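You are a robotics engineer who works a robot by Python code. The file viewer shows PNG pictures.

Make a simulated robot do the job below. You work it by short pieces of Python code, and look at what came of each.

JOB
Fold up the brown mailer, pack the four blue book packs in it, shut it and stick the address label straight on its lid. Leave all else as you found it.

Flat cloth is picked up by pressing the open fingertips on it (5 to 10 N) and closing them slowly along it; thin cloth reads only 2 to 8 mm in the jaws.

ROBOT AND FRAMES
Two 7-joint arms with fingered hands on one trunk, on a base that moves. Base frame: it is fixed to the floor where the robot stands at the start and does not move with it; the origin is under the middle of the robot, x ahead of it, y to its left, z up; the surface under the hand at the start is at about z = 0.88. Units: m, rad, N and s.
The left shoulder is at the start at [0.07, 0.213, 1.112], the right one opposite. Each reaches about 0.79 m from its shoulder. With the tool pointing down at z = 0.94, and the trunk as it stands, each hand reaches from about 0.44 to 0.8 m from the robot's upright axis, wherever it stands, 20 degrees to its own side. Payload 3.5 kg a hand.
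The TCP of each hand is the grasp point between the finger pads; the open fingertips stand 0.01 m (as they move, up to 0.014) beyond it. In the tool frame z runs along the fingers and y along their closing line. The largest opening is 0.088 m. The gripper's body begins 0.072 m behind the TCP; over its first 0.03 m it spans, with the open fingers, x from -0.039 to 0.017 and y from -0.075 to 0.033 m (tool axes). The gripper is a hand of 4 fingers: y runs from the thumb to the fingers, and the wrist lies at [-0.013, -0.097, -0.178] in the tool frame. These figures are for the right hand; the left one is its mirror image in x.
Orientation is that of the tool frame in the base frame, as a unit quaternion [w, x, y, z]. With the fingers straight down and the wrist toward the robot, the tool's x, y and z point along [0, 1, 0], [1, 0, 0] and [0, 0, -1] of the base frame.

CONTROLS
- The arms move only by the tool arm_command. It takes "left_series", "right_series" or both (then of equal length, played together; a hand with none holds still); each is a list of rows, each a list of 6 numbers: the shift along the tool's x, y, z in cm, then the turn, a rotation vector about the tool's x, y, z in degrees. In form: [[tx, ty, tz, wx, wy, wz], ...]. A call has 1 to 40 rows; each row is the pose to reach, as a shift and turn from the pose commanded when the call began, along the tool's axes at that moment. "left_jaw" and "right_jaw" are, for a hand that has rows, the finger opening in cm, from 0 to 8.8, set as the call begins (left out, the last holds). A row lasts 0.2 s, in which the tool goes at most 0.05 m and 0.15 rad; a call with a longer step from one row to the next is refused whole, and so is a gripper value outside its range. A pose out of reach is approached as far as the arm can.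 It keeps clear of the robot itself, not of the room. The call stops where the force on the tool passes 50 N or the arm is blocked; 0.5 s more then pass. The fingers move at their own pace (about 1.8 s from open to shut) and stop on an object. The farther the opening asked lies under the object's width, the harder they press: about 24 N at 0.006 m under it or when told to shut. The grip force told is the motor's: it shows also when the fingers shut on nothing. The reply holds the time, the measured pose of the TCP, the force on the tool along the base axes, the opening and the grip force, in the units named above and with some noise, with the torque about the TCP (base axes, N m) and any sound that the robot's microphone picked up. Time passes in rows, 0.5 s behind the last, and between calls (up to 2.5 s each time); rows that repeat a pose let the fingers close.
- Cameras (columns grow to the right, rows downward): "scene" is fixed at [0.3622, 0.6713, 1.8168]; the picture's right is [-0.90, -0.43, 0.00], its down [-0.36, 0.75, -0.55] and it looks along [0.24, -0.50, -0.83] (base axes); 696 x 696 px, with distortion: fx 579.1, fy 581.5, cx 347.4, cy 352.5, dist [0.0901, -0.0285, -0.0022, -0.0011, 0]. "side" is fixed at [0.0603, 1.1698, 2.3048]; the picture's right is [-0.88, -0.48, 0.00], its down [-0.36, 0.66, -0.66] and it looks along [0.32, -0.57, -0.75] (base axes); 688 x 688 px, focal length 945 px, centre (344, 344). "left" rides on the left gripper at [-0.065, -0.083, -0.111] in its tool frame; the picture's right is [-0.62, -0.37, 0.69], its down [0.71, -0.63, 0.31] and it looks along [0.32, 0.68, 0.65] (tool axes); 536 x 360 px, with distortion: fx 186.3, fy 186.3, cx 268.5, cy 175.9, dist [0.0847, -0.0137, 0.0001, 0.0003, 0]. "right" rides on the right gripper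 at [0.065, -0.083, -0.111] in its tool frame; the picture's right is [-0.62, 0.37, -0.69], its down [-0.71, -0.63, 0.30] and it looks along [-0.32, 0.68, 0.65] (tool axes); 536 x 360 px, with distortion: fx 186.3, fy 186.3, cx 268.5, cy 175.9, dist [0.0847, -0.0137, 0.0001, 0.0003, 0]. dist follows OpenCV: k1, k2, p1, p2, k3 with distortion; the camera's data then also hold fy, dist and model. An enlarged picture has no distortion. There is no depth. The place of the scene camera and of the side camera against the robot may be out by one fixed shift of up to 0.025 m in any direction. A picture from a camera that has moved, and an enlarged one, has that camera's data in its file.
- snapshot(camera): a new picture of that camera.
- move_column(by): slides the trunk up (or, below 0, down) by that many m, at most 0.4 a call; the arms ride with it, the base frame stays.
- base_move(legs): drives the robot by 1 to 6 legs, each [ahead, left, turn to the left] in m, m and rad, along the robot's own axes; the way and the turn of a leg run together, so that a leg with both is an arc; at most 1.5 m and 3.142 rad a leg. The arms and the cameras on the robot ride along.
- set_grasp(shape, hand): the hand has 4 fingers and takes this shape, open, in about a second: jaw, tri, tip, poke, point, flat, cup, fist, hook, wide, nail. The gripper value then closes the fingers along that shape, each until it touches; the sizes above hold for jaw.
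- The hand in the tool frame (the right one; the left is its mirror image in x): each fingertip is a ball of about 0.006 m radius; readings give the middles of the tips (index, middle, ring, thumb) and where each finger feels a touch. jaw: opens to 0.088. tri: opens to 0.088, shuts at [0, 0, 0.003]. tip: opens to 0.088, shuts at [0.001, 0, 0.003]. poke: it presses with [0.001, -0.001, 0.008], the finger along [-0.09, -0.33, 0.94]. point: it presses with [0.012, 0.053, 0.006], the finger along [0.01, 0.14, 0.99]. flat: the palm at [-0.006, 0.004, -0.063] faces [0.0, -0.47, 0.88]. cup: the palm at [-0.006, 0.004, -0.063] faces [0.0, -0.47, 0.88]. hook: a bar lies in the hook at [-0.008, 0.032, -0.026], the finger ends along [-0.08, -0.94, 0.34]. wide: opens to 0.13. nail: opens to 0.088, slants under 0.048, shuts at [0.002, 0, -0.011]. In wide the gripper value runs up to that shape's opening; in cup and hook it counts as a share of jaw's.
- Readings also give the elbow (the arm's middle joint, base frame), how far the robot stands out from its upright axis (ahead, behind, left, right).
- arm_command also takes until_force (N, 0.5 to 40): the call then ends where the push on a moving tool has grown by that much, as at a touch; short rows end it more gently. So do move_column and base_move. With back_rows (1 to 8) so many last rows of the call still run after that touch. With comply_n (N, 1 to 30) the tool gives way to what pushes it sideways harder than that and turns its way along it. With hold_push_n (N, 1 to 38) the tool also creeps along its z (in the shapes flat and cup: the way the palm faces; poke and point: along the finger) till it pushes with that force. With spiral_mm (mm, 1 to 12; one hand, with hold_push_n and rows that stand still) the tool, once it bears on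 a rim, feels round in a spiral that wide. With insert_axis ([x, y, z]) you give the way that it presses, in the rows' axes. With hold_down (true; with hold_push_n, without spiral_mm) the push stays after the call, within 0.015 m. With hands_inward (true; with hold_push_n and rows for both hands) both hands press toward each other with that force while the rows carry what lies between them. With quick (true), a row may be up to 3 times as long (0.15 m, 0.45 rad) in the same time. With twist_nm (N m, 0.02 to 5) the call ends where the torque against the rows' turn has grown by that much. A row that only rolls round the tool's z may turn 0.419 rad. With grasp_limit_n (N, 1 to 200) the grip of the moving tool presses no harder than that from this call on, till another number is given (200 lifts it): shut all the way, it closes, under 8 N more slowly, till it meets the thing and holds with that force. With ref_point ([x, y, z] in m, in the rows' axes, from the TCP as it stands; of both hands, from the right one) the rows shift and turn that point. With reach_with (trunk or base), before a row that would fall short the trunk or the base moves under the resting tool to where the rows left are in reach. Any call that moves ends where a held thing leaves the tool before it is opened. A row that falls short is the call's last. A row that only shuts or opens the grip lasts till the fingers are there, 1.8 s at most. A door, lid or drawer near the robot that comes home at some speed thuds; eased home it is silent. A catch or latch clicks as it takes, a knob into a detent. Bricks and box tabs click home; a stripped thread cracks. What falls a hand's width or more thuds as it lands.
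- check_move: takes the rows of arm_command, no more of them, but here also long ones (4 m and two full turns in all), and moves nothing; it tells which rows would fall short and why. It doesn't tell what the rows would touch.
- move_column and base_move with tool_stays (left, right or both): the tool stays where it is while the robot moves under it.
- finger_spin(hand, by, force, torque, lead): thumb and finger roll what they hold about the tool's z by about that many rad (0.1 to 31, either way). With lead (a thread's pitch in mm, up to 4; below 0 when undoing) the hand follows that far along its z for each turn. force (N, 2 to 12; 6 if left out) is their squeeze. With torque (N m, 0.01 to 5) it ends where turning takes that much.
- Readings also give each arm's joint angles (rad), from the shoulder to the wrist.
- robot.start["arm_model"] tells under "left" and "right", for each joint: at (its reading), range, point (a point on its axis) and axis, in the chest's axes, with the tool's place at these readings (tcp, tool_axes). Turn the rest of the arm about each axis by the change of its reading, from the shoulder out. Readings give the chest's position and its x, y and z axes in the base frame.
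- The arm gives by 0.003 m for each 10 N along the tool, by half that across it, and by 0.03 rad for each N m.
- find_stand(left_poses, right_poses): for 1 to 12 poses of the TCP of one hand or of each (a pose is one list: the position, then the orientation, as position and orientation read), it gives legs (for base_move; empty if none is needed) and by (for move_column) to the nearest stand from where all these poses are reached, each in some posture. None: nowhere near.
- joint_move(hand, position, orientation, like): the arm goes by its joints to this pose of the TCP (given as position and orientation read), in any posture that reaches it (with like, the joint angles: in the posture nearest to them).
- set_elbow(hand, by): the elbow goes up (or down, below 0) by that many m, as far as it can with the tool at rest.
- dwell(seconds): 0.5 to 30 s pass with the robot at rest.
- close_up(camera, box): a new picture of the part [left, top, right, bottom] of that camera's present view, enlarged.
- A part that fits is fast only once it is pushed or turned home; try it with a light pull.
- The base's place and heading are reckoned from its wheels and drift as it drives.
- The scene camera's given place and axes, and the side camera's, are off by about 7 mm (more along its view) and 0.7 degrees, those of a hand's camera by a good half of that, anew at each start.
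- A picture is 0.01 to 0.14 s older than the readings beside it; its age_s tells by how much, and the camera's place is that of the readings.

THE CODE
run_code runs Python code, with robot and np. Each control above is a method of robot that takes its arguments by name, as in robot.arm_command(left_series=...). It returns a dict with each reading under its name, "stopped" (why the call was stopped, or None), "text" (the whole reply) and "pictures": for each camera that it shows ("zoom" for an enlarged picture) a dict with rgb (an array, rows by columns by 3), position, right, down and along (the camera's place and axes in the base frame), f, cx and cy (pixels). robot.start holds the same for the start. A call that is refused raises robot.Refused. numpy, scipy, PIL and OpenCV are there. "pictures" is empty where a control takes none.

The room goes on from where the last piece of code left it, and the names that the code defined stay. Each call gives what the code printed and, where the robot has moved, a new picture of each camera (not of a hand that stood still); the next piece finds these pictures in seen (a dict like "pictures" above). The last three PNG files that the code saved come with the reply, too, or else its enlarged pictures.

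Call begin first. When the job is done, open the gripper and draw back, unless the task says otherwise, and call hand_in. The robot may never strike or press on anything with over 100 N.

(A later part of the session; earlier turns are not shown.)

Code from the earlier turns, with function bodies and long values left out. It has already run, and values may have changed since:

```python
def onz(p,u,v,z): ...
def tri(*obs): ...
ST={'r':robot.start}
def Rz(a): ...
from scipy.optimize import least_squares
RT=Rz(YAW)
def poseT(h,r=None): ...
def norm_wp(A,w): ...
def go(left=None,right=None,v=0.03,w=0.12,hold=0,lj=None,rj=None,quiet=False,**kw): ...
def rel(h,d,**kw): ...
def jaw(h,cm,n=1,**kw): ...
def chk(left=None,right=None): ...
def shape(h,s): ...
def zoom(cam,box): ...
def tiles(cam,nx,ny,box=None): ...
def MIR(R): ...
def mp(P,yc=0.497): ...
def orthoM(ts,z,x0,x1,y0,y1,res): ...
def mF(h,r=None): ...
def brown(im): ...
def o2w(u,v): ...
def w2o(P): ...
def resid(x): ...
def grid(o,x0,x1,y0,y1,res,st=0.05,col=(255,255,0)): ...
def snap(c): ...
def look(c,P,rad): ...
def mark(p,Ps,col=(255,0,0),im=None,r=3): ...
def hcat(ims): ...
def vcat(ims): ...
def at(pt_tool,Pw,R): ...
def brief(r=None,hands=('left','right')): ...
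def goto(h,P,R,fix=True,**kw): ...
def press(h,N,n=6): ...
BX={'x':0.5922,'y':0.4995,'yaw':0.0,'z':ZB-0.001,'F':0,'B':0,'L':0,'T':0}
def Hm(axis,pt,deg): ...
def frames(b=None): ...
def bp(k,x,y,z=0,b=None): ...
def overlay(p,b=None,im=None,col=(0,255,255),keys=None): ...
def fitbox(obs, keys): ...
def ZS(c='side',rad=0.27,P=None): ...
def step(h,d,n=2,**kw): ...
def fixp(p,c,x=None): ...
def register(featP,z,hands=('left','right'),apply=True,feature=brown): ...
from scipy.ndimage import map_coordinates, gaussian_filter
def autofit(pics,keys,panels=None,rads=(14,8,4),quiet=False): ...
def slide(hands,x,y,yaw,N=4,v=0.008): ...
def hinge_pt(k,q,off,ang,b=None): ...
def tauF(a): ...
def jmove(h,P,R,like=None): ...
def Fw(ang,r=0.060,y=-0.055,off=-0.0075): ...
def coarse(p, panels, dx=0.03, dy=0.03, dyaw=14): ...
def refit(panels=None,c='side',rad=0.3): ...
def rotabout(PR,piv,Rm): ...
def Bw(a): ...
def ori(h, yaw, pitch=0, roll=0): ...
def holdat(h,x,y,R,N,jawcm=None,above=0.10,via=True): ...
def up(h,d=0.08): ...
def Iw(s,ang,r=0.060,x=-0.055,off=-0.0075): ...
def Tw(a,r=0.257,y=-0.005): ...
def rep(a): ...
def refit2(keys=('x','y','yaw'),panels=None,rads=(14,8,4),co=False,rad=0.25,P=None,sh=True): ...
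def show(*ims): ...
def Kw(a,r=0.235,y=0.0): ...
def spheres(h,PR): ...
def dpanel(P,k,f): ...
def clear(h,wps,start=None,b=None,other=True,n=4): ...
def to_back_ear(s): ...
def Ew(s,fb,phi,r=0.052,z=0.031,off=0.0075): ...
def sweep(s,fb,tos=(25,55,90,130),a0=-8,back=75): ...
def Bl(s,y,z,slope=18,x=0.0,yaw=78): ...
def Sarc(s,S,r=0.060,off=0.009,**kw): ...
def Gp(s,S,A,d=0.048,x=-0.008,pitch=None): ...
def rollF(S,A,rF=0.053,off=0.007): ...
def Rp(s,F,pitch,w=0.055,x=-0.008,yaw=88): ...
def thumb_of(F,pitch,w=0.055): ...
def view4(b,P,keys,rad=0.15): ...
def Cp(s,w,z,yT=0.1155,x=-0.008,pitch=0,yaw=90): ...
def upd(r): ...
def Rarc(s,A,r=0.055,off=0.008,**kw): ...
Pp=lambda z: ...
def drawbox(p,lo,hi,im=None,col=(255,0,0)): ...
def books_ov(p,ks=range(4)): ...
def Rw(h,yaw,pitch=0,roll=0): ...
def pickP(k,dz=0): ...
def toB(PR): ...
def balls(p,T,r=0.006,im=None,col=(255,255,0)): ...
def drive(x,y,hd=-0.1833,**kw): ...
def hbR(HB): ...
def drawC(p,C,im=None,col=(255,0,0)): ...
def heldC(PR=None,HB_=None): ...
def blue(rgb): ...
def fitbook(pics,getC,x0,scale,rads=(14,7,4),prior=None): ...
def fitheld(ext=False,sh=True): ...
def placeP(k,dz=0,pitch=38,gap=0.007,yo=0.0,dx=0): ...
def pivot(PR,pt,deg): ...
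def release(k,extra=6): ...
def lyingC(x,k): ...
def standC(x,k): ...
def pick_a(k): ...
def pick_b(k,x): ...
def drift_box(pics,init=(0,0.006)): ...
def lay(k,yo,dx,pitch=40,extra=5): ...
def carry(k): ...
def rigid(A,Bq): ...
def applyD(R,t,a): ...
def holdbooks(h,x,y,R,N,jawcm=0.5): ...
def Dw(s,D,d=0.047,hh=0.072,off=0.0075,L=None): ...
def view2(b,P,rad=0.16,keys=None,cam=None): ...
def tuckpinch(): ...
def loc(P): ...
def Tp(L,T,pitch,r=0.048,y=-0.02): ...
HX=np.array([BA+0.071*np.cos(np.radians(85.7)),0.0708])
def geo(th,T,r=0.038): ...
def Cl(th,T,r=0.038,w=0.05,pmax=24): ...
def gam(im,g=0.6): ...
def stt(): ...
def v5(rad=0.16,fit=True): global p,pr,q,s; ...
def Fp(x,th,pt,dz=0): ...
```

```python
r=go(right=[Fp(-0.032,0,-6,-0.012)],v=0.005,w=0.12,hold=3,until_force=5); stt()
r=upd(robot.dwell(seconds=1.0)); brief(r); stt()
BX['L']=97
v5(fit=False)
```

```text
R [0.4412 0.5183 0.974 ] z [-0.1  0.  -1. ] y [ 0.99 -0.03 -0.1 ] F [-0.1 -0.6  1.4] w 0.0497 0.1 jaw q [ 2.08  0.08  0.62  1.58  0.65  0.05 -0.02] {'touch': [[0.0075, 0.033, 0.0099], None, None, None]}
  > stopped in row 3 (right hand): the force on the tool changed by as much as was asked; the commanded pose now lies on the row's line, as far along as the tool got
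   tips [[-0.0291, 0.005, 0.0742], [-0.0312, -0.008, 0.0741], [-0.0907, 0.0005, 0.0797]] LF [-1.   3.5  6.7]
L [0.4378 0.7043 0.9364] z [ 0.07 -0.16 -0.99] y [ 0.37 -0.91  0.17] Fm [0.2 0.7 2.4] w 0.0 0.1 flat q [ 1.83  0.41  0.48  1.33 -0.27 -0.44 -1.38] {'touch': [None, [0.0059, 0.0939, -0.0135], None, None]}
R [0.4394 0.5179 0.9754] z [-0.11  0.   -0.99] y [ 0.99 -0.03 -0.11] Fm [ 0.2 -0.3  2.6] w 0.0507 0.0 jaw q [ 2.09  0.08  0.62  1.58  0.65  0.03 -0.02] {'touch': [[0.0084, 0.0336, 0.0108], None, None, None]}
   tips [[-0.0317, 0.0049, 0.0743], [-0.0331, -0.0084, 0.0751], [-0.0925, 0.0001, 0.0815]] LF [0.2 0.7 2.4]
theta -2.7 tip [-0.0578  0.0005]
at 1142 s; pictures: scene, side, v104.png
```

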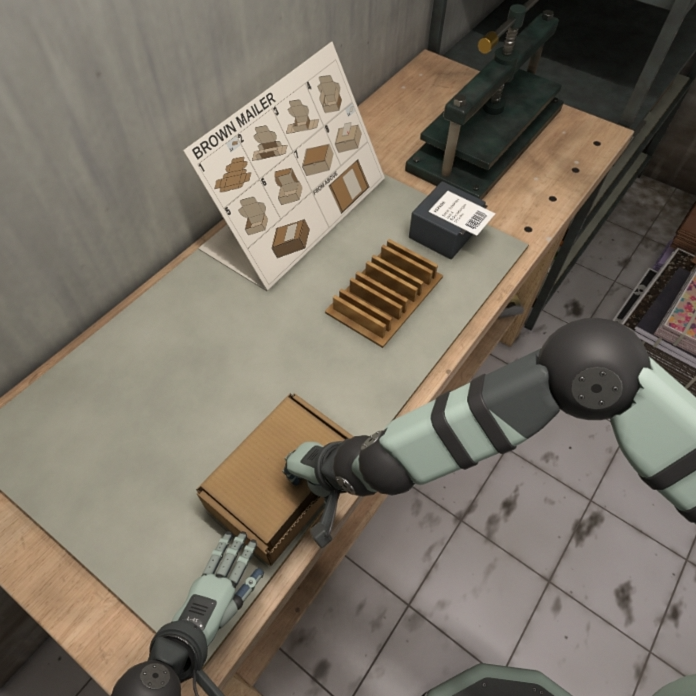

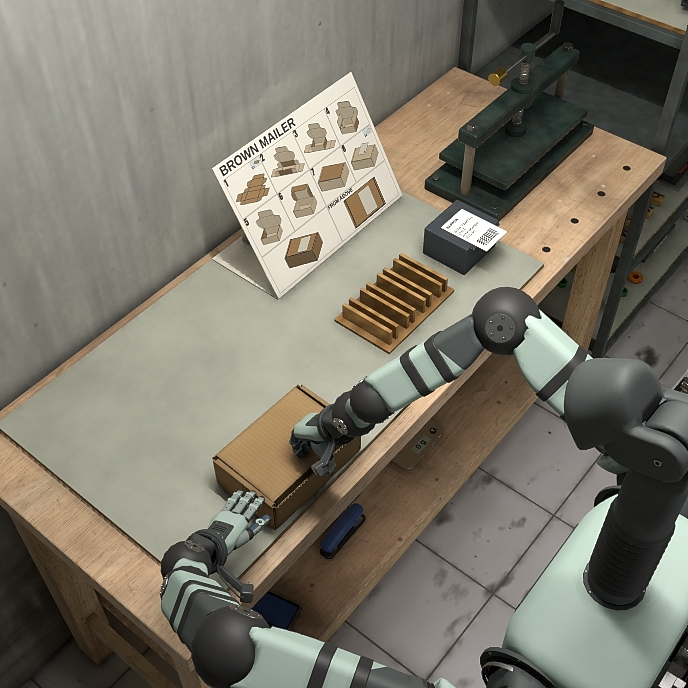

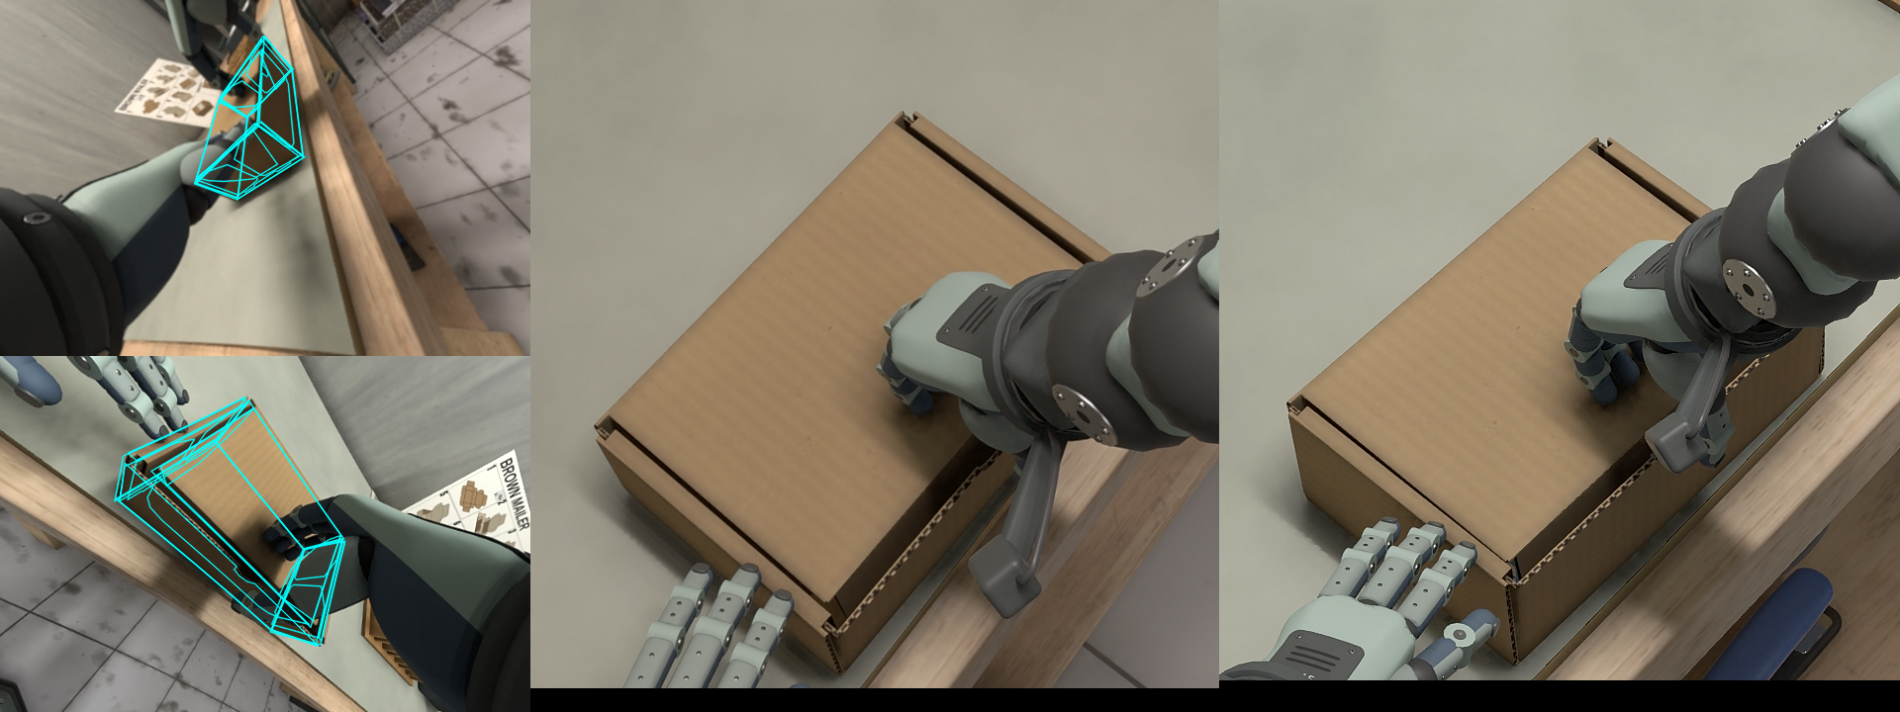

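```python
r=go(right=[Fp(-0.032,0,-6,-0.010)],v=0.004,w=0.12,hold=3,until_force=8); stt()
r=upd(robot.dwell(seconds=1.0)); brief(r,('right',)); stt()
P,R=poseT('right')
r=go(right=[(P+[0,0,0.03],R)],v=0.01,hold=2); stt()
r=go(right=[(P+[-0.04,-0.03,0.12],R)],v=0.05,hold=4); stt()
BX['L']=93
s=look('side',bp('base',0,0,0.05),0.15);q=look('scene',bp('base',0,0,0.05),0.15); p=snap('left'); pr=snap('right')
show(vcat([overlay(p,BX),overlay(pr,BX)]),gam(q['rgb'],0.75),gam(s['rgb'],0.75))
```

```text
R [0.4425 0.5183 0.9743] z [-0.09  0.   -1.  ] y [ 1.   -0.02 -0.09] F [-0.6  0.2  3.2] w 0.0488 0.0 jaw q [ 2.08  0.08  0.62  1.58  0.64  0.06 -0.02] {'touch': [[0.0086, 0.0317, 0.0094], [-0.0073, 0.03, 0.0093], None, None]}
  > stopped in row 3 (right hand): the force on the tool changed by as much as was asked; the commanded pose now lies on the row's line, as far along as the tool got
   tips [[-0.0295, 0.005, 0.0747], [-0.0283, -0.0086, 0.074], [-0.0894, 0.0003, 0.0798]] LF [0.2 0.7 2.4]
R [0.442  0.5183 0.9743] z [-0.09  0.   -1.  ] y [ 1.   -0.02 -0.09] Fm [-0.1 -0.4  3.3] w 0.0494 0.2 jaw q [ 2.08  0.08  0.62  1.58  0.64  0.06 -0.02] {'touch': [[0.009, 0.0322, 0.0102], [-0.0071, 0.0308, 0.0103], None, None]}
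   tips [[-0.0299, 0.005, 0.0747], [-0.0287, -0.0086, 0.074], [-0.0899, 0.0003, 0.0798]] LF [-0.   0.6  0.4]
R [0.4433 0.5187 1.0021] z [-0.09  0.   -1.  ] y [ 1.   -0.02 -0.09] Fm [ 0.4 -0.3  0.2] w 0.0497 0.1 jaw q [ 2.15  0.09  0.64  1.6   0.66 -0.   -0.03] 
   tips [[-0.0273, 0.0058, 0.1019], [-0.0275, -0.0083, 0.1017], [-0.0886, 0.0008, 0.1078]] LF [-0.2  0.6  0.8]
R [0.4019 0.4879 1.0957] z [-0.09  0.   -1.  ] y [ 1.   -0.02 -0.09] Fm [-0.1  0.   0.2] w 0.0497 0.1 jaw q [ 2.45  0.23  0.67  1.84  0.73 -0.11 -0.02] 
   tips [[-0.068, -0.0257, 0.1955], [-0.0682, -0.0398, 0.1953], [-0.1293, -0.031, 0.2013]] LF [-0.1  0.7  1.1]
at 1148 s; pictures: scene, right, side, v105.png
```

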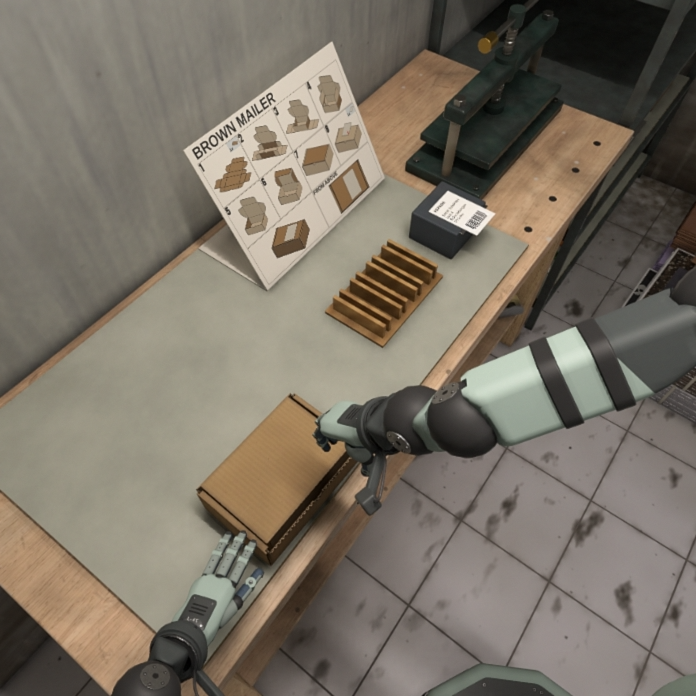

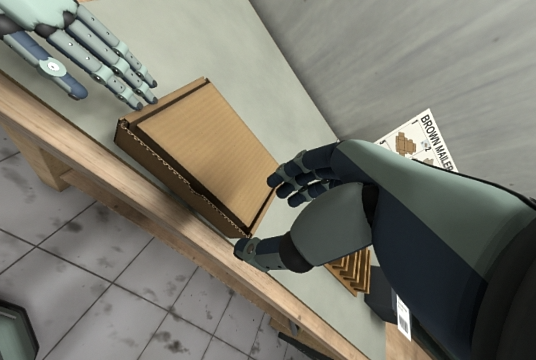

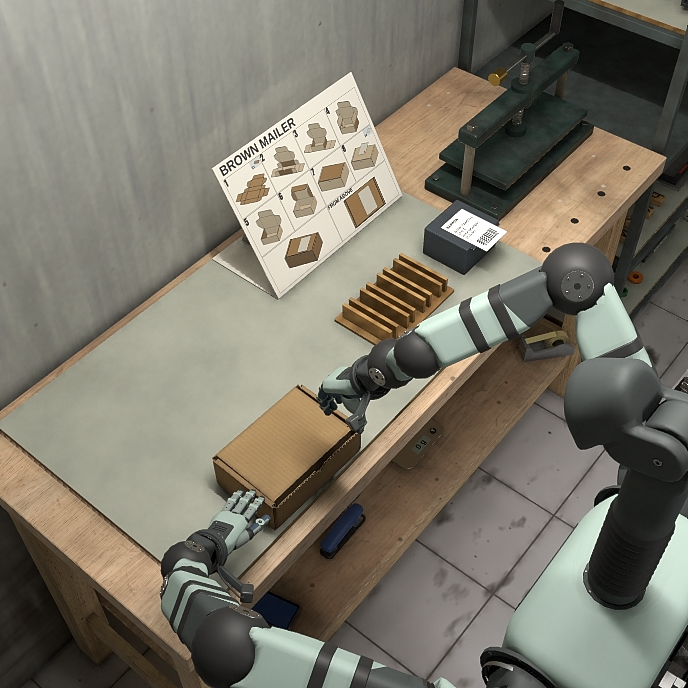

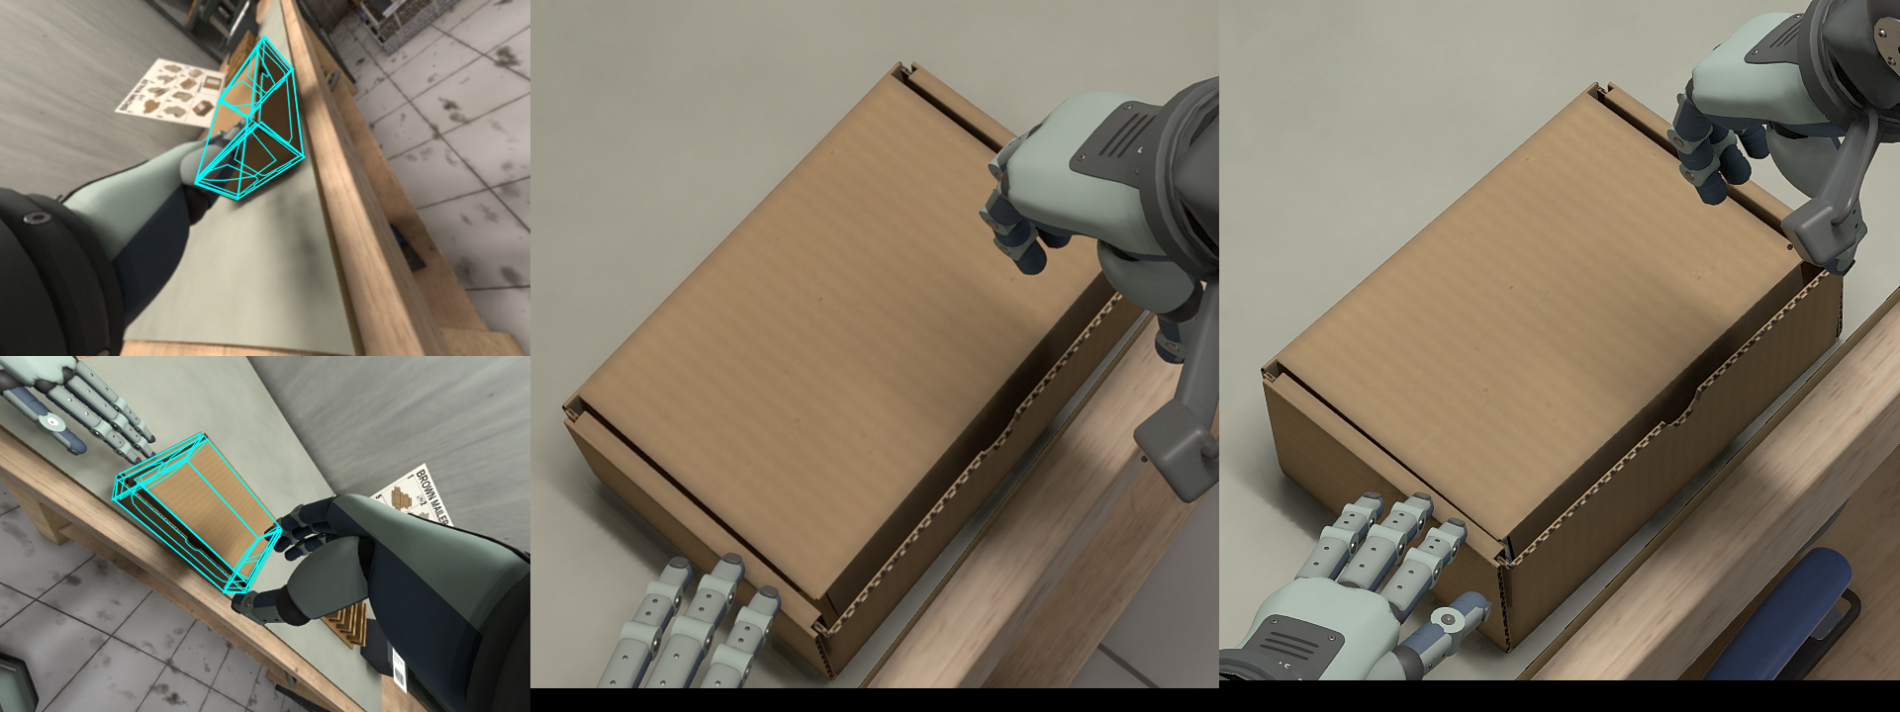

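```python
P,R=poseT('left')
r=go(left=[(P+[0,0.01,0.02],R),(P+[-0.03,0.05,0.12],R)],v=0.04,hold=1)
q=look('scene',[0.53,-0.11,0.97],0.11); s=look('side',[0.53,-0.11,0.97],0.11)
z=robot.close_up(camera='scene',box=[260,100,390,260])['pictures']['zoom']
qL,sL=q,s
show(q['rgb'],s['rgb'],z['rgb'])
print(q['rgb'].shape,s['rgb'].shape,z['rgb'].shape)
```

```text
L [0.4084 0.7537 1.0561] z [ 0.06 -0.16 -0.99] y [ 0.37 -0.91  0.17] F [ 0.4 -0.3 -0.3] w 0.0 0.0 flat q [ 2.23  0.56  0.37  1.58 -0.21 -0.57 -1.34] 
(696, 696, 3) (688, 688, 3) (696, 696, 3)
at 1150 s; pictures: scene, left, side, v106.png
```

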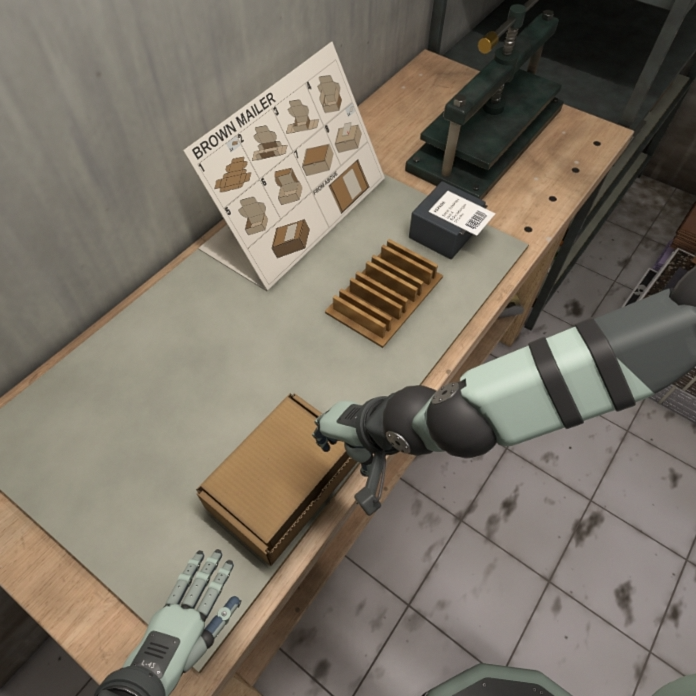

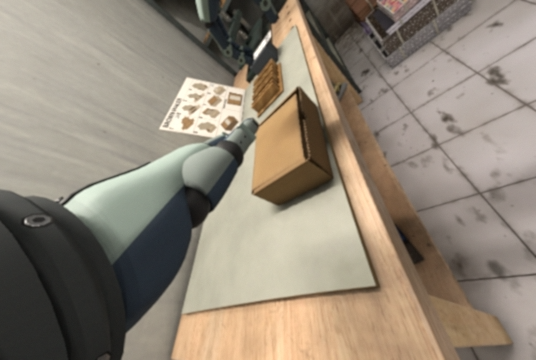

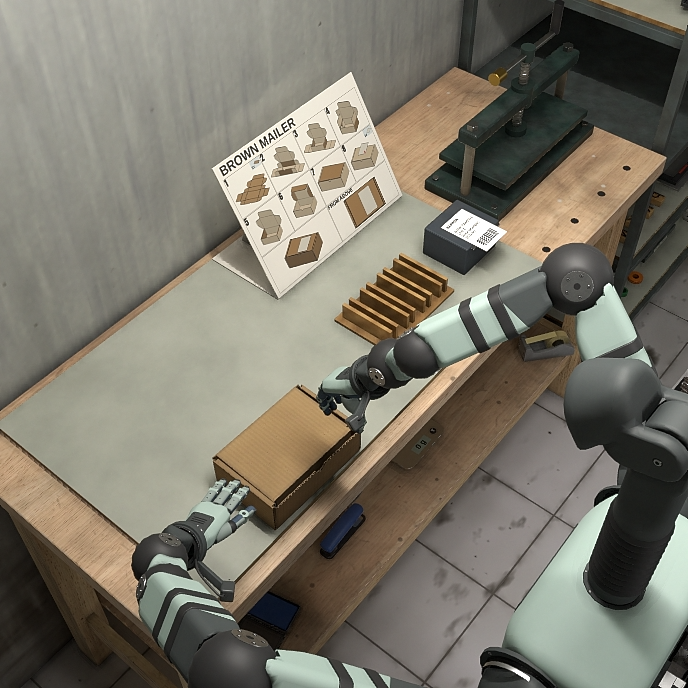

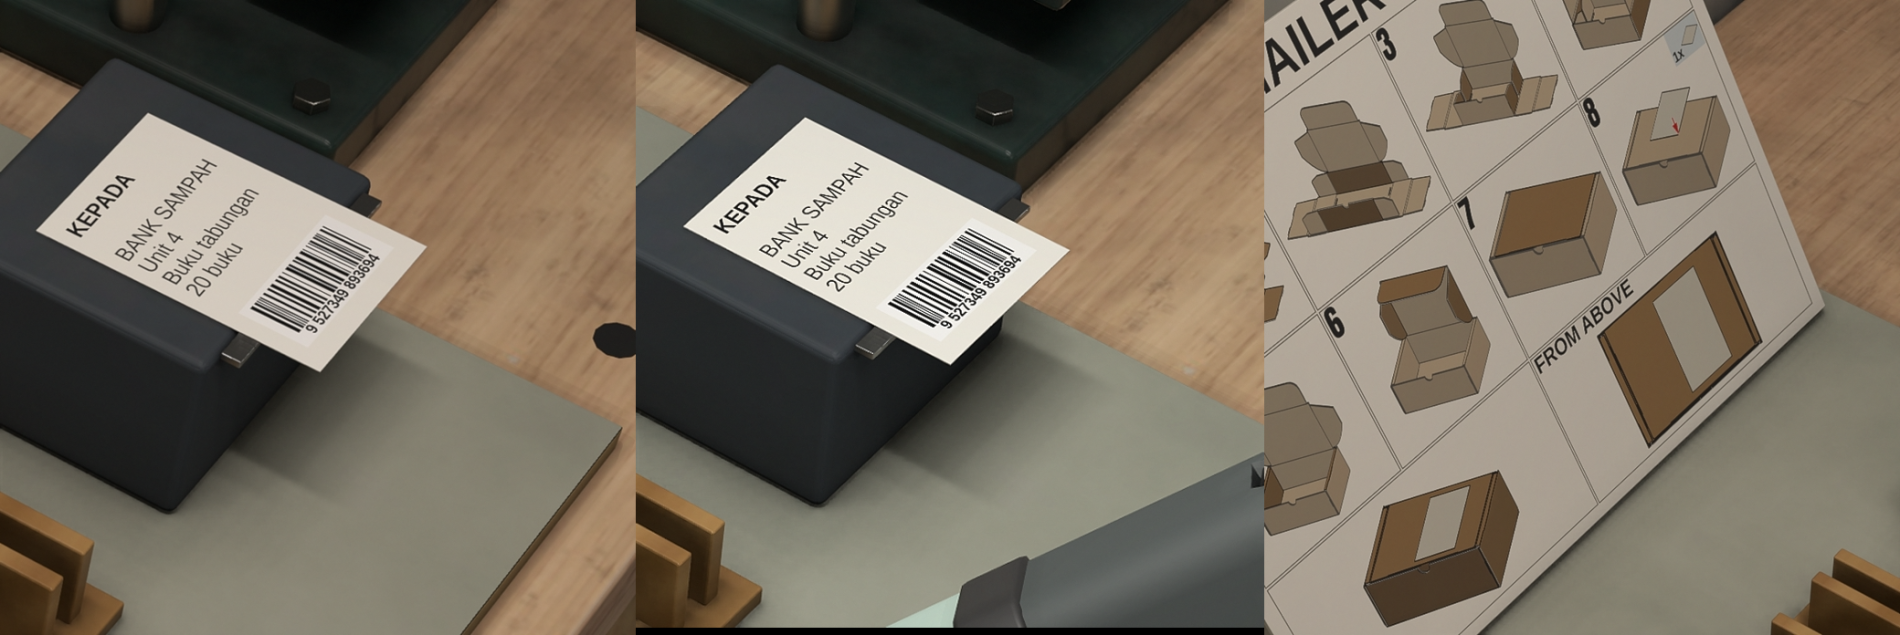

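```python
import cv2
def quad(pic,thr=None,seed=None):
    im=pic['rgb'].astype(float); mn=im.min(2)
    g=gaussian_filter(mn,0.6)
    thr=thr or 0.5*(np.percentile(g,97)+110)
    m=(g>thr).astype(np.uint8)
    m=cv2.morphologyEx(m,cv2.MORPH_CLOSE,np.ones((3,3),np.uint8))
    cs_,_=cv2.findContours(m,cv2.RETR_EXTERNAL,cv2.CHAIN_APPROX_NONE)
    if seed is not None: cs_=[c for c in cs_ if cv2.pointPolygonTest(cv2.convexHull(c),tuple(map(float,seed)),False)>=0]
    c=max(cs_,key=cv2.contourArea); hull=cv2.convexHull(c)
    for e in np.arange(0.005,0.1,0.005):
        a=cv2.approxPolyDP(hull,e*cv2.arcLength(hull,True),True)
        if len(a)<=4: break
    a=a[:,0].astype(float); L=[]
    for i in range(4):
        A,B=a[i],a[(i+1)%4]; t=(B-A)/np.linalg.norm(B-A); n=np.array([-t[1],t[0]]); pts=[]
        for f in np.linspace(0.1,0.9,40):
            s_=np.arange(-5,5.01,0.25); X=A+(B-A)*f+n*s_[:,None]; V=map_coordinates(g,[X[:,1],X[:,0]],order=1); G=abs(np.gradient(V)); G=np.maximum(G-0.5*G.max(),0); pts.append(A+(B-A)*f+n*(G@s_/G.sum()))
        vx,vy,x0,y0=cv2.fitLine(np.float32(pts),cv2.DIST_HUBER,0,0.01,0.01).ravel(); L.append(np.cross([x0,y0,1],[x0+vx,y0+vy,1]))
    C=[np.cross(L[i-1],L[i]) for i in range(4)]
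    return np.array([c[:2]/c[2] for c in C])
cq=quad(qL,170); cs2=quad(sL,180); print(cq.round(1),cs2.round(1))
def order(c): 
    m=c.mean(0); a=np.arctan2(c[:,1]-m[1],c[:,0]-m[0]); return c[np.argsort(a)]
cq=order(cq); cs2=order(cs2)
for a,b in zip(cq,cs2): print(tri((qL,*a),(sL,*b)))
for z in (0.96,0.97,0.98):
    for pic,c in ((qL,cq),(sL,cs2)):
        Pz=np.array([onz(pic,*a,z) for a in c]); print(z,Pz[:,:2].round(4).tolist(),np.linalg.norm(Pz-np.roll(Pz,1,0),axis=1).round(4))
k=696/636
print('bottom corner',onz(qL,168*k,513*k,0.893), onz(sL,(818-636)*688/628,507*688/628,0.893))
for z in (0.95,0.96,0.97,0.98): print(z,onz(qL,200*k,372*k,z))
```

```text
[[ 38.7 252.3]
 [161.5 123.1]
 [467.3 269.6]
 [350.  407.4]] [[ 51.4 247.6]
 [185.1 128. ]
 [474.7 273.5]
 [344.3 399.3]]
(array([ 0.6337, -0.0934,  0.9616]), np.float64(0.000522065914817816))
(array([ 0.6359, -0.1705,  0.9608]), np.float64(0.00047821382312517106))
(array([ 0.5206, -0.1712,  0.9629]), np.float64(0.00048298954974117925))
(array([ 0.5188, -0.0952,  0.9627]), np.float64(0.00052339433429626))
0.96 [[0.6342, -0.0942], [0.6359, -0.1707], [0.5214, -0.1736], [0.5196, -0.0972]] [0.1147 0.0765 0.1145 0.0765]
0.96 [[0.6351, -0.0956], [0.6367, -0.1719], [0.5225, -0.1748], [0.5205, -0.0985]] [0.1146 0.0763 0.1143 0.0763]
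0.97 [[0.6293, -0.0845], [0.631, -0.1601], [0.5179, -0.163], [0.516, -0.0874]] [0.1133 0.0756 0.1132 0.0756]
0.97 [[0.6289, -0.0862], [0.6306, -0.162], [0.5172, -0.1648], [0.5152, -0.0891]] [0.1137 0.0758 0.1134 0.0757]
0.98 [[0.6244, -0.0748], [0.6261, -0.1494], [0.5143, -0.1523], [0.5125, -0.0776]] [0.112  0.0747 0.1118 0.0747]
0.98 [[0.6228, -0.0769], [0.6244, -0.1521], [0.5119, -0.1548], [0.51, -0.0797]] [0.1128 0.0752 0.1126 0.0751]
bottom corner [ 0.5503 -0.0685  0.893 ] [ 0.5493 -0.0698  0.893 ]
0.95 [ 0.5559 -0.0811  0.95  ]
0.96 [ 0.5519 -0.0717  0.96  ]
0.97 [ 0.548  -0.0622  0.97  ]
0.98 [ 0.5441 -0.0528  0.98  ]
at 1150 s; pictures: none, as the robot has not moved
```

```python
from scipy.spatial.transform import Rotation as SR
def fkc(h,qq):
    M=robot.start['arm_model'][h]; R=np.eye(3); t=np.zeros(3); pts=[]
    for i in range(7):
        a=np.array(M['axis'][i]); a/=np.linalg.norm(a); p=np.array(M['point'][i]); Ri=SR.from_rotvec(a*(qq[i]-M['at'][i])).as_matrix()
        pts.append(R@p+t); t=R@(p-Ri@p)+t; R=R@Ri
    return R@np.array(M['tcp'])+t, R@np.array(M['tool_axes']).T, np.array(pts)
def chest(r=None):
    r=r or ST['r']; return RT.T@np.array(r['chest position']), RT.T@np.array(r['chest axes']).T
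c0,Rc=chest(); print(c0,Rc.round(3))
Pq,Rq,_=fkc('right',ST['r']['right_joint angles']); print(c0+Rc@Pq,poseT('right')[0],(Rc@Rq).round(2),poseT('right')[1].round(2))
def ik(h,PR,c,q0,wm=0.02):
    rg=np.array(robot.start['arm_model'][h]['range']); mid=rg.mean(1); half=(rg[:,1]-rg[:,0])/2
    def f(qq):
        P,R,_=fkc(h,qq); return np.r_[(c+Rc@P-PR[0])*10,SR.from_matrix((Rc@R).T@PR[1]).as_rotvec()*2,wm*((qq-mid)/half)**3]
    s=least_squares(f,np.clip(q0,rg[:,0]+.01,rg[:,1]-.01),bounds=(rg[:,0],rg[:,1])); P,R,pts=fkc(h,s.x)
    return s.x,np.linalg.norm(s.fun[:6]),np.minimum(s.x-rg[:,0],rg[:,1]-s.x).min(),pts@Rc.T+c
PRl=(np.array([0.529,-0.133,0.962]),Rw('right',1.3,70))
for cz in (1.24,1.12):
  for bx in (-0.14,-0.08):
    for by in (-0.05,0.05,0.15,0.25):
        qq,e,m,pts=ik('right',PRl,np.array([bx,by,cz]),np.array([1.5,0.1,0.4,1.8,0.4,1.0,0.]))
        print(cz,bx,by,qq.round(2),round(e,3),round(m,2),'elbow',pts[3].round(2),'wrist',pts[5].round(2))
```

```text
[-0.135   0.5838  1.2392] [[ 0.999 -0.033  0.004]
 [ 0.033  0.999  0.001]
 [-0.004 -0.001  1.   ]]
[0.3998 0.4858 1.0971] [0.4024 0.488  1.0957] [[ 0.02  1.   -0.09]
 [ 1.   -0.02  0.01]
 [ 0.   -0.09 -1.  ]] [[ 0.02  1.   -0.09]
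 [ 1.   -0.02  0.  ]
 [ 0.   -0.09 -1.  ]]
1.24 -0.14 -0.05 [ 1.43 -0.03  0.13  1.11 -0.83  1.54 -0.96] 0.0 0.38 elbow [ 0.22 -0.24  1.17] wrist [ 0.33 -0.15  0.93]
1.24 -0.14 0.05 [ 1.51  0.04 -0.12  1.23 -0.74  1.6  -0.61] 0.0 0.41 elbow [ 0.23 -0.17  1.19] wrist [ 0.33 -0.15  0.93]
1.24 -0.14 0.15 [ 1.48  0.15 -0.33  1.17 -0.77  1.58 -0.41] 0.0 0.43 elbow [ 0.22 -0.1   1.19] wrist [ 0.33 -0.15  0.93]
1.24 -0.14 0.25 [ 1.38  0.35 -0.4   0.91 -0.84  1.46 -0.32] 0.0 0.55 elbow [ 0.2  -0.06  1.16] wrist [ 0.33 -0.15  0.93]
1.24 -0.08 -0.05 [ 1.55 -0.01  0.41  1.49  0.44  1.82  0.04] 0.0 0.19 elbow [ 0.29 -0.24  1.21] wrist [ 0.33 -0.15  0.93]
1.24 -0.08 0.05 [1.6  0.07 0.16 1.56 0.4  1.84 0.24] 0.0 0.17 elbow [ 0.29 -0.17  1.22] wrist [ 0.33 -0.15  0.93]
1.24 -0.08 0.15 [ 1.59  0.13 -0.1   1.52  0.34  1.83  0.46] 0.0 0.18 elbow [ 0.29 -0.09  1.22] wrist [ 0.33 -0.15  0.93]
1.24 -0.08 0.25 [ 1.5   0.21 -0.34  1.36  0.27  1.78  0.65] 0.0 0.23 elbow [ 0.28 -0.02  1.19] wrist [ 0.33 -0.15  0.93]
1.12 -0.14 -0.05 [ 1.9   0.02  0.36  1.6   0.14  1.57 -0.22] 0.0 0.42 elbow [ 0.22 -0.25  1.19] wrist [ 0.33 -0.15  0.93]
1.12 -0.14 0.05 [1.94 0.02 0.12 1.65 0.5  1.58 0.37] 0.0 0.42 elbow [ 0.22 -0.15  1.2 ] wrist [ 0.33 -0.15  0.93]
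1.12 -0.14 0.15 [ 1.88  0.01 -0.19  1.59  0.56  1.58  0.75] 0.0 0.42 elbow [ 0.22 -0.06  1.18] wrist [ 0.33 -0.15  0.93]
1.12 -0.14 0.25 [ 1.75  0.12 -0.71  1.4  -0.72  1.56 -0.  ] 0.0 0.45 elbow [ 0.23 -0.01  1.15] wrist [ 0.33 -0.15  0.93]
1.12 -0.08 -0.05 [ 1.89  0.13  0.54  1.84  0.45  1.78 -0.1 ] 0.0 0.23 elbow [ 0.28 -0.27  1.19] wrist [ 0.33 -0.15  0.93]
1.12 -0.08 0.05 [1.99 0.15 0.23 1.91 0.52 1.79 0.26] 0.0 0.22 elbow [ 0.27 -0.19  1.21] wrist [ 0.33 -0.15  0.93]
1.12 -0.08 0.15 [ 1.97  0.11 -0.12  1.86  0.53  1.8   0.63] 0.0 0.21 elbow [ 0.28 -0.09  1.21] wrist [ 0.33 -0.15  0.93]
1.12 -0.08 0.25 [ 1.85  0.12 -0.45  1.7   0.44  1.79  0.89] 0.0 0.22 elbow [0.28 0.   1.18] wrist [ 0.33 -0.15  0.93]
at 1150 s; pictures: none, as the robot has not moved
```

```python
r=go(left=[(np.array([0.40,0.80,1.15]),Rw('left',20,10))],right=[(np.array([0.47,0.40,1.13]),Rw('right',1.3,20))],v=0.06,w=0.4)
shape('right','tri'); print(ST['r']['right_fingertips'])
for c in (2.0,0.0,2.0):
    jaw('right',c,n=3,grasp_limit_n=5); print(ST['r']['right_fingertips'])
shape('left','point'); print(ST['r']['left_fingertips'])
```

```text
Traceback (most recent call last):
  File "code174", line 1, in <module>
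    r=go(left=[(np.array([0.40,0.80,1.15]),Rw('left',20,10))],right=[(np.array([0.47,0.40,1.13]),Rw('right',1.3,20))],v=0.06,w=0.4)
  File "code10", line 53, in go
    r=upd(robot.arm_command(**a,**kw))
          ~~~~~~~~~~~~~~~~~^^^^^^^^^^
Refused: row 1 steps farther than a row can; nothing moved
at 1150 s; pictures: scene, side
```

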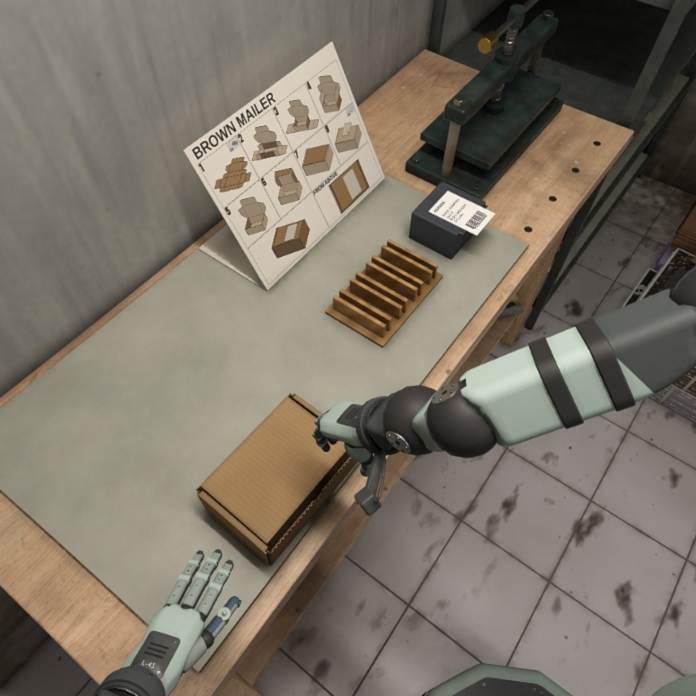

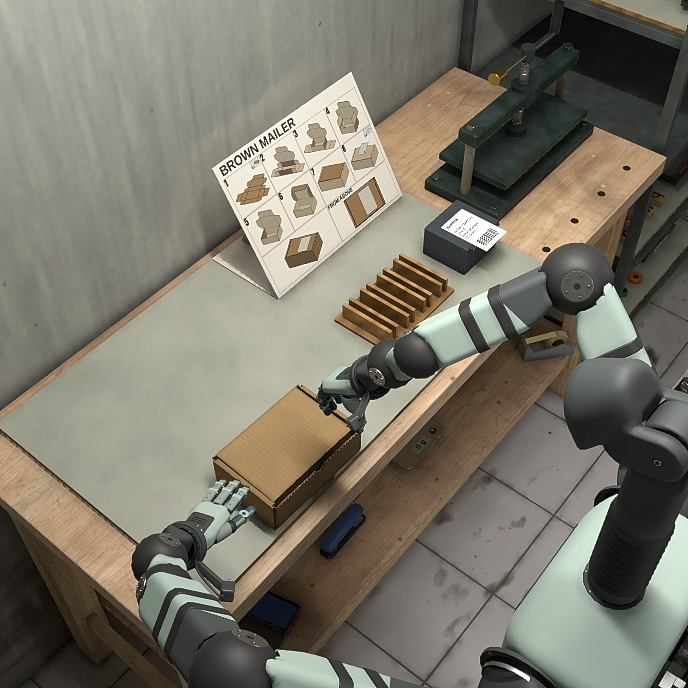

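```python
r=go(left=[(np.array([0.40,0.80,1.15]),Rw('left',20,10))],right=[(np.array([0.47,0.40,1.13]),Rw('right',1.3,20))],v=0.025,w=0.1)
shape('right','tri'); print(ST['r']['right_fingertips'])
for c in (2.0,0.0,2.0):
    jaw('right',c,n=3,grasp_limit_n=5); print(ST['r']['right_fingertips'])
shape('left','point'); print(ST['r']['left_fingertips'])
```

```text
L [0.401  0.799  1.1517] z [ 0.16 -0.06 -0.98] y [ 0.93 -0.33  0.18] F [ 0.2 -0.7  0.3] w 0.0 0.1 flat q [ 2.7   0.59  0.35  1.98  0.27 -0.03 -0.68] 
R [0.4684 0.3988 1.129 ] z [ 0.34  0.01 -0.94] y [0.94 0.02 0.34] F [-0.6 -0.7 -0.1] w 0.0497 0.1 jaw q [ 2.49  0.49  0.49  1.94  0.51  0.4  -0.3 ] 
R [0.4681 0.3987 1.1292] z [ 0.34  0.01 -0.94] y [0.94 0.02 0.34] F [0.2 0.5 0.1] w 0.0805 0.1 tri q [ 2.5   0.49  0.49  1.94  0.51  0.4  -0.3 ] 
[[0.0069, 0.0477, 0.0012], [-0.0069, 0.0503, 0.0035], [-0.0208, -0.0058, -0.0432], [0.0, -0.0501, 0.0008]]
R [0.4681 0.3987 1.1292] z [ 0.34  0.01 -0.94] y [0.94 0.02 0.34] Fm [ 0.1 -0.   0.2] w 0.018 0.1 tri q [ 2.5   0.49  0.49  1.94  0.51  0.4  -0.3 ] 
[[0.0077, 0.0162, 0.0045], [-0.0067, 0.0164, 0.0027], [-0.0215, -0.0062, -0.0459], [0.0002, -0.0174, 0.0035]]
R [0.4681 0.3987 1.1292] z [ 0.34  0.01 -0.94] y [0.94 0.02 0.34] Fm [ 0.1  0.1 -0.1] w 0.0001 5.6 tri q [ 2.5   0.49  0.49  1.94  0.51  0.4  -0.3 ] 
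[[0.0071, 0.0009, 0.0031], [-0.0067, 0.0046, 0.0031], [-0.0214, -0.005, -0.0501], [-0.0008, -0.0035, 0.0026]]
R [0.4681 0.3987 1.1292] z [ 0.34  0.01 -0.94] y [0.94 0.02 0.34] Fm [0.1 0.2 0.1] w 0.019 0.1 tri q [ 2.5   0.49  0.49  1.94  0.51  0.4  -0.3 ] 
[[0.0072, 0.0165, 0.0033], [-0.0068, 0.0154, 0.0042], [-0.0204, -0.0063, -0.0464], [0.0, -0.0161, 0.0025]]
L [0.4008 0.7986 1.1517] z [ 0.16 -0.06 -0.98] y [ 0.93 -0.33  0.18] F [ 1.1 -0.8  0.3] w 0.0 0.0 point q [ 2.7   0.59  0.35  1.98  0.27 -0.03 -0.68] 
[[-0.0114, 0.054, -0.0002], [0.0079, -0.0054, -0.0439], [0.021, -0.0091, -0.0478], [-0.0145, 0.0281, -0.0237]]
at 1159 s; pictures: scene, right, left, side
```

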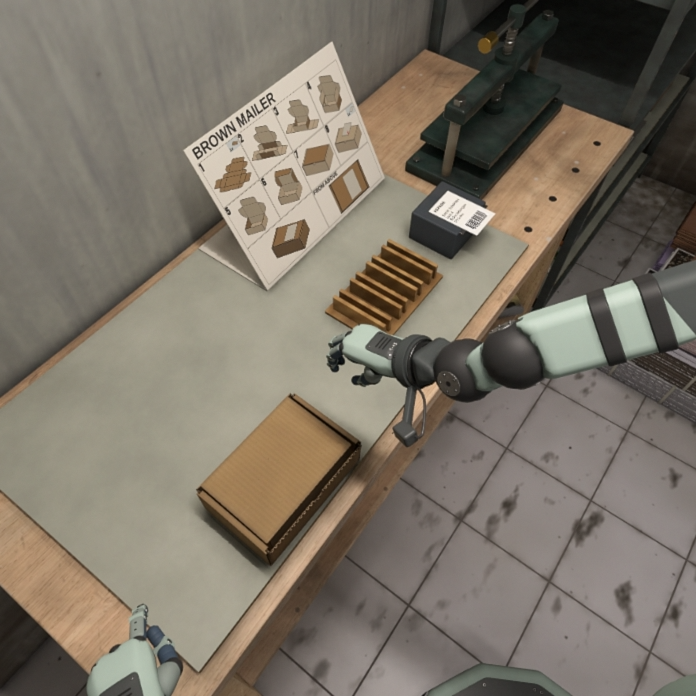

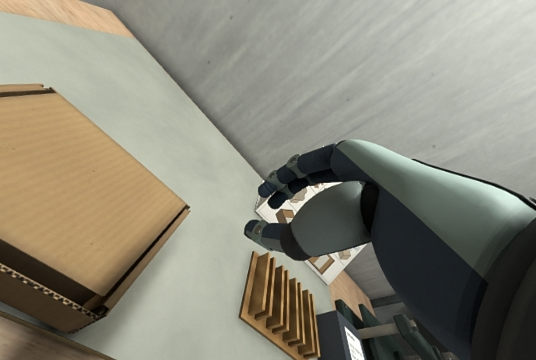

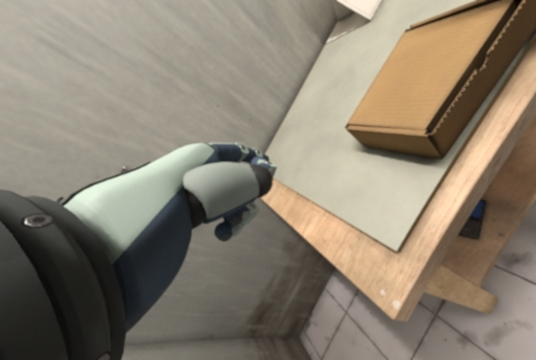

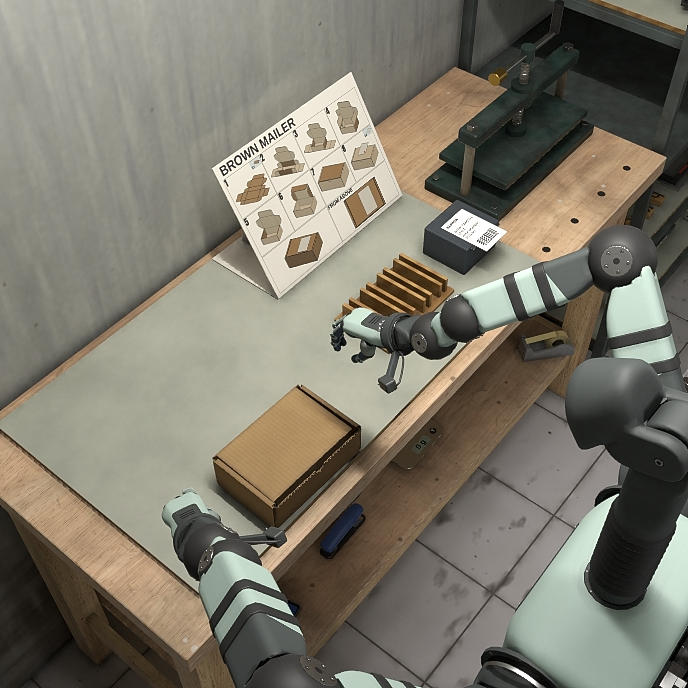

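```python
s0=look('side',bp('base',0,0,0.05),0.14);q0=look('scene',bp('base',0,0,0.05),0.14)
r=go(left=[(np.array([0.44,0.80,1.10]),Rw('left',20,10))],right=[(np.array([0.50,0.37,1.08]),Rw('right',1.3,35))],v=0.025,w=0.1)
r=upd(robot.move_column(by=-0.12,tool_stays='both')); brief(r); print(chest()[0])
drive(-0.14,0.10); brief()
```

```text
L [0.4412 0.7997 1.0997] z [ 0.16 -0.06 -0.98] y [ 0.93 -0.33  0.18] F [-0.5  0.2  0.1] w 0.0805 0.1 point q [ 2.48  0.55  0.36  1.84  0.17  0.02 -0.73] 
R [0.5012 0.3704 1.0804] z [ 0.57  0.02 -0.82] y [0.82 0.02 0.57] F [ 0.  -0.8 -0.4] w 0.0191 0.1 tri q [ 2.28  0.57  0.34  1.92  0.04  0.81 -0.62] 
L [0.4419 0.7997 1.0992] z [ 0.16 -0.06 -0.98] y [ 0.93 -0.33  0.18] F [-0.3  0.1 -0.3] w 0.0805 0.1 point q [ 2.7   0.51  0.41  1.72  0.3  -0.28 -0.66] 
R [0.5003 0.3714 1.0819] z [ 0.57  0.02 -0.82] y [0.82 0.02 0.57] F [ 0.1 -0.1 -0.3] w 0.0191 0.0 tri q [ 2.57  0.59  0.44  1.92  0.35  0.55 -0.48] 
[-0.1371  0.5827  1.1215]
base [-0.1385  0.1102  0.    ] -0.153 None
L [0.4425 0.3291 1.0979] z [ 0.16 -0.06 -0.98] y [ 0.93 -0.33  0.18] Fm [-0.2 -0.1 -0.1] w 0.0805 0.0 point q [ 2.7   0.51  0.41  1.72  0.3  -0.28 -0.66] {'touch': [None, [0.0079, 0.091, -0.0126], None, None]}
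R [ 0.5015 -0.0982  1.0808] z [ 0.57  0.02 -0.82] y [0.82 0.02 0.57] Fm [0.1 0.2 0.1] w 0.0191 0.1 tri q [ 2.57  0.59  0.44  1.92  0.35  0.55 -0.48] {'touch': [[0.009, 0.0322, 0.0102], [-0.0071, 0.0308, 0.0103], None, None]}
at 1167 s; pictures: scene, right, left, side, 1573_zoom.png, 1575_zoom.png
```

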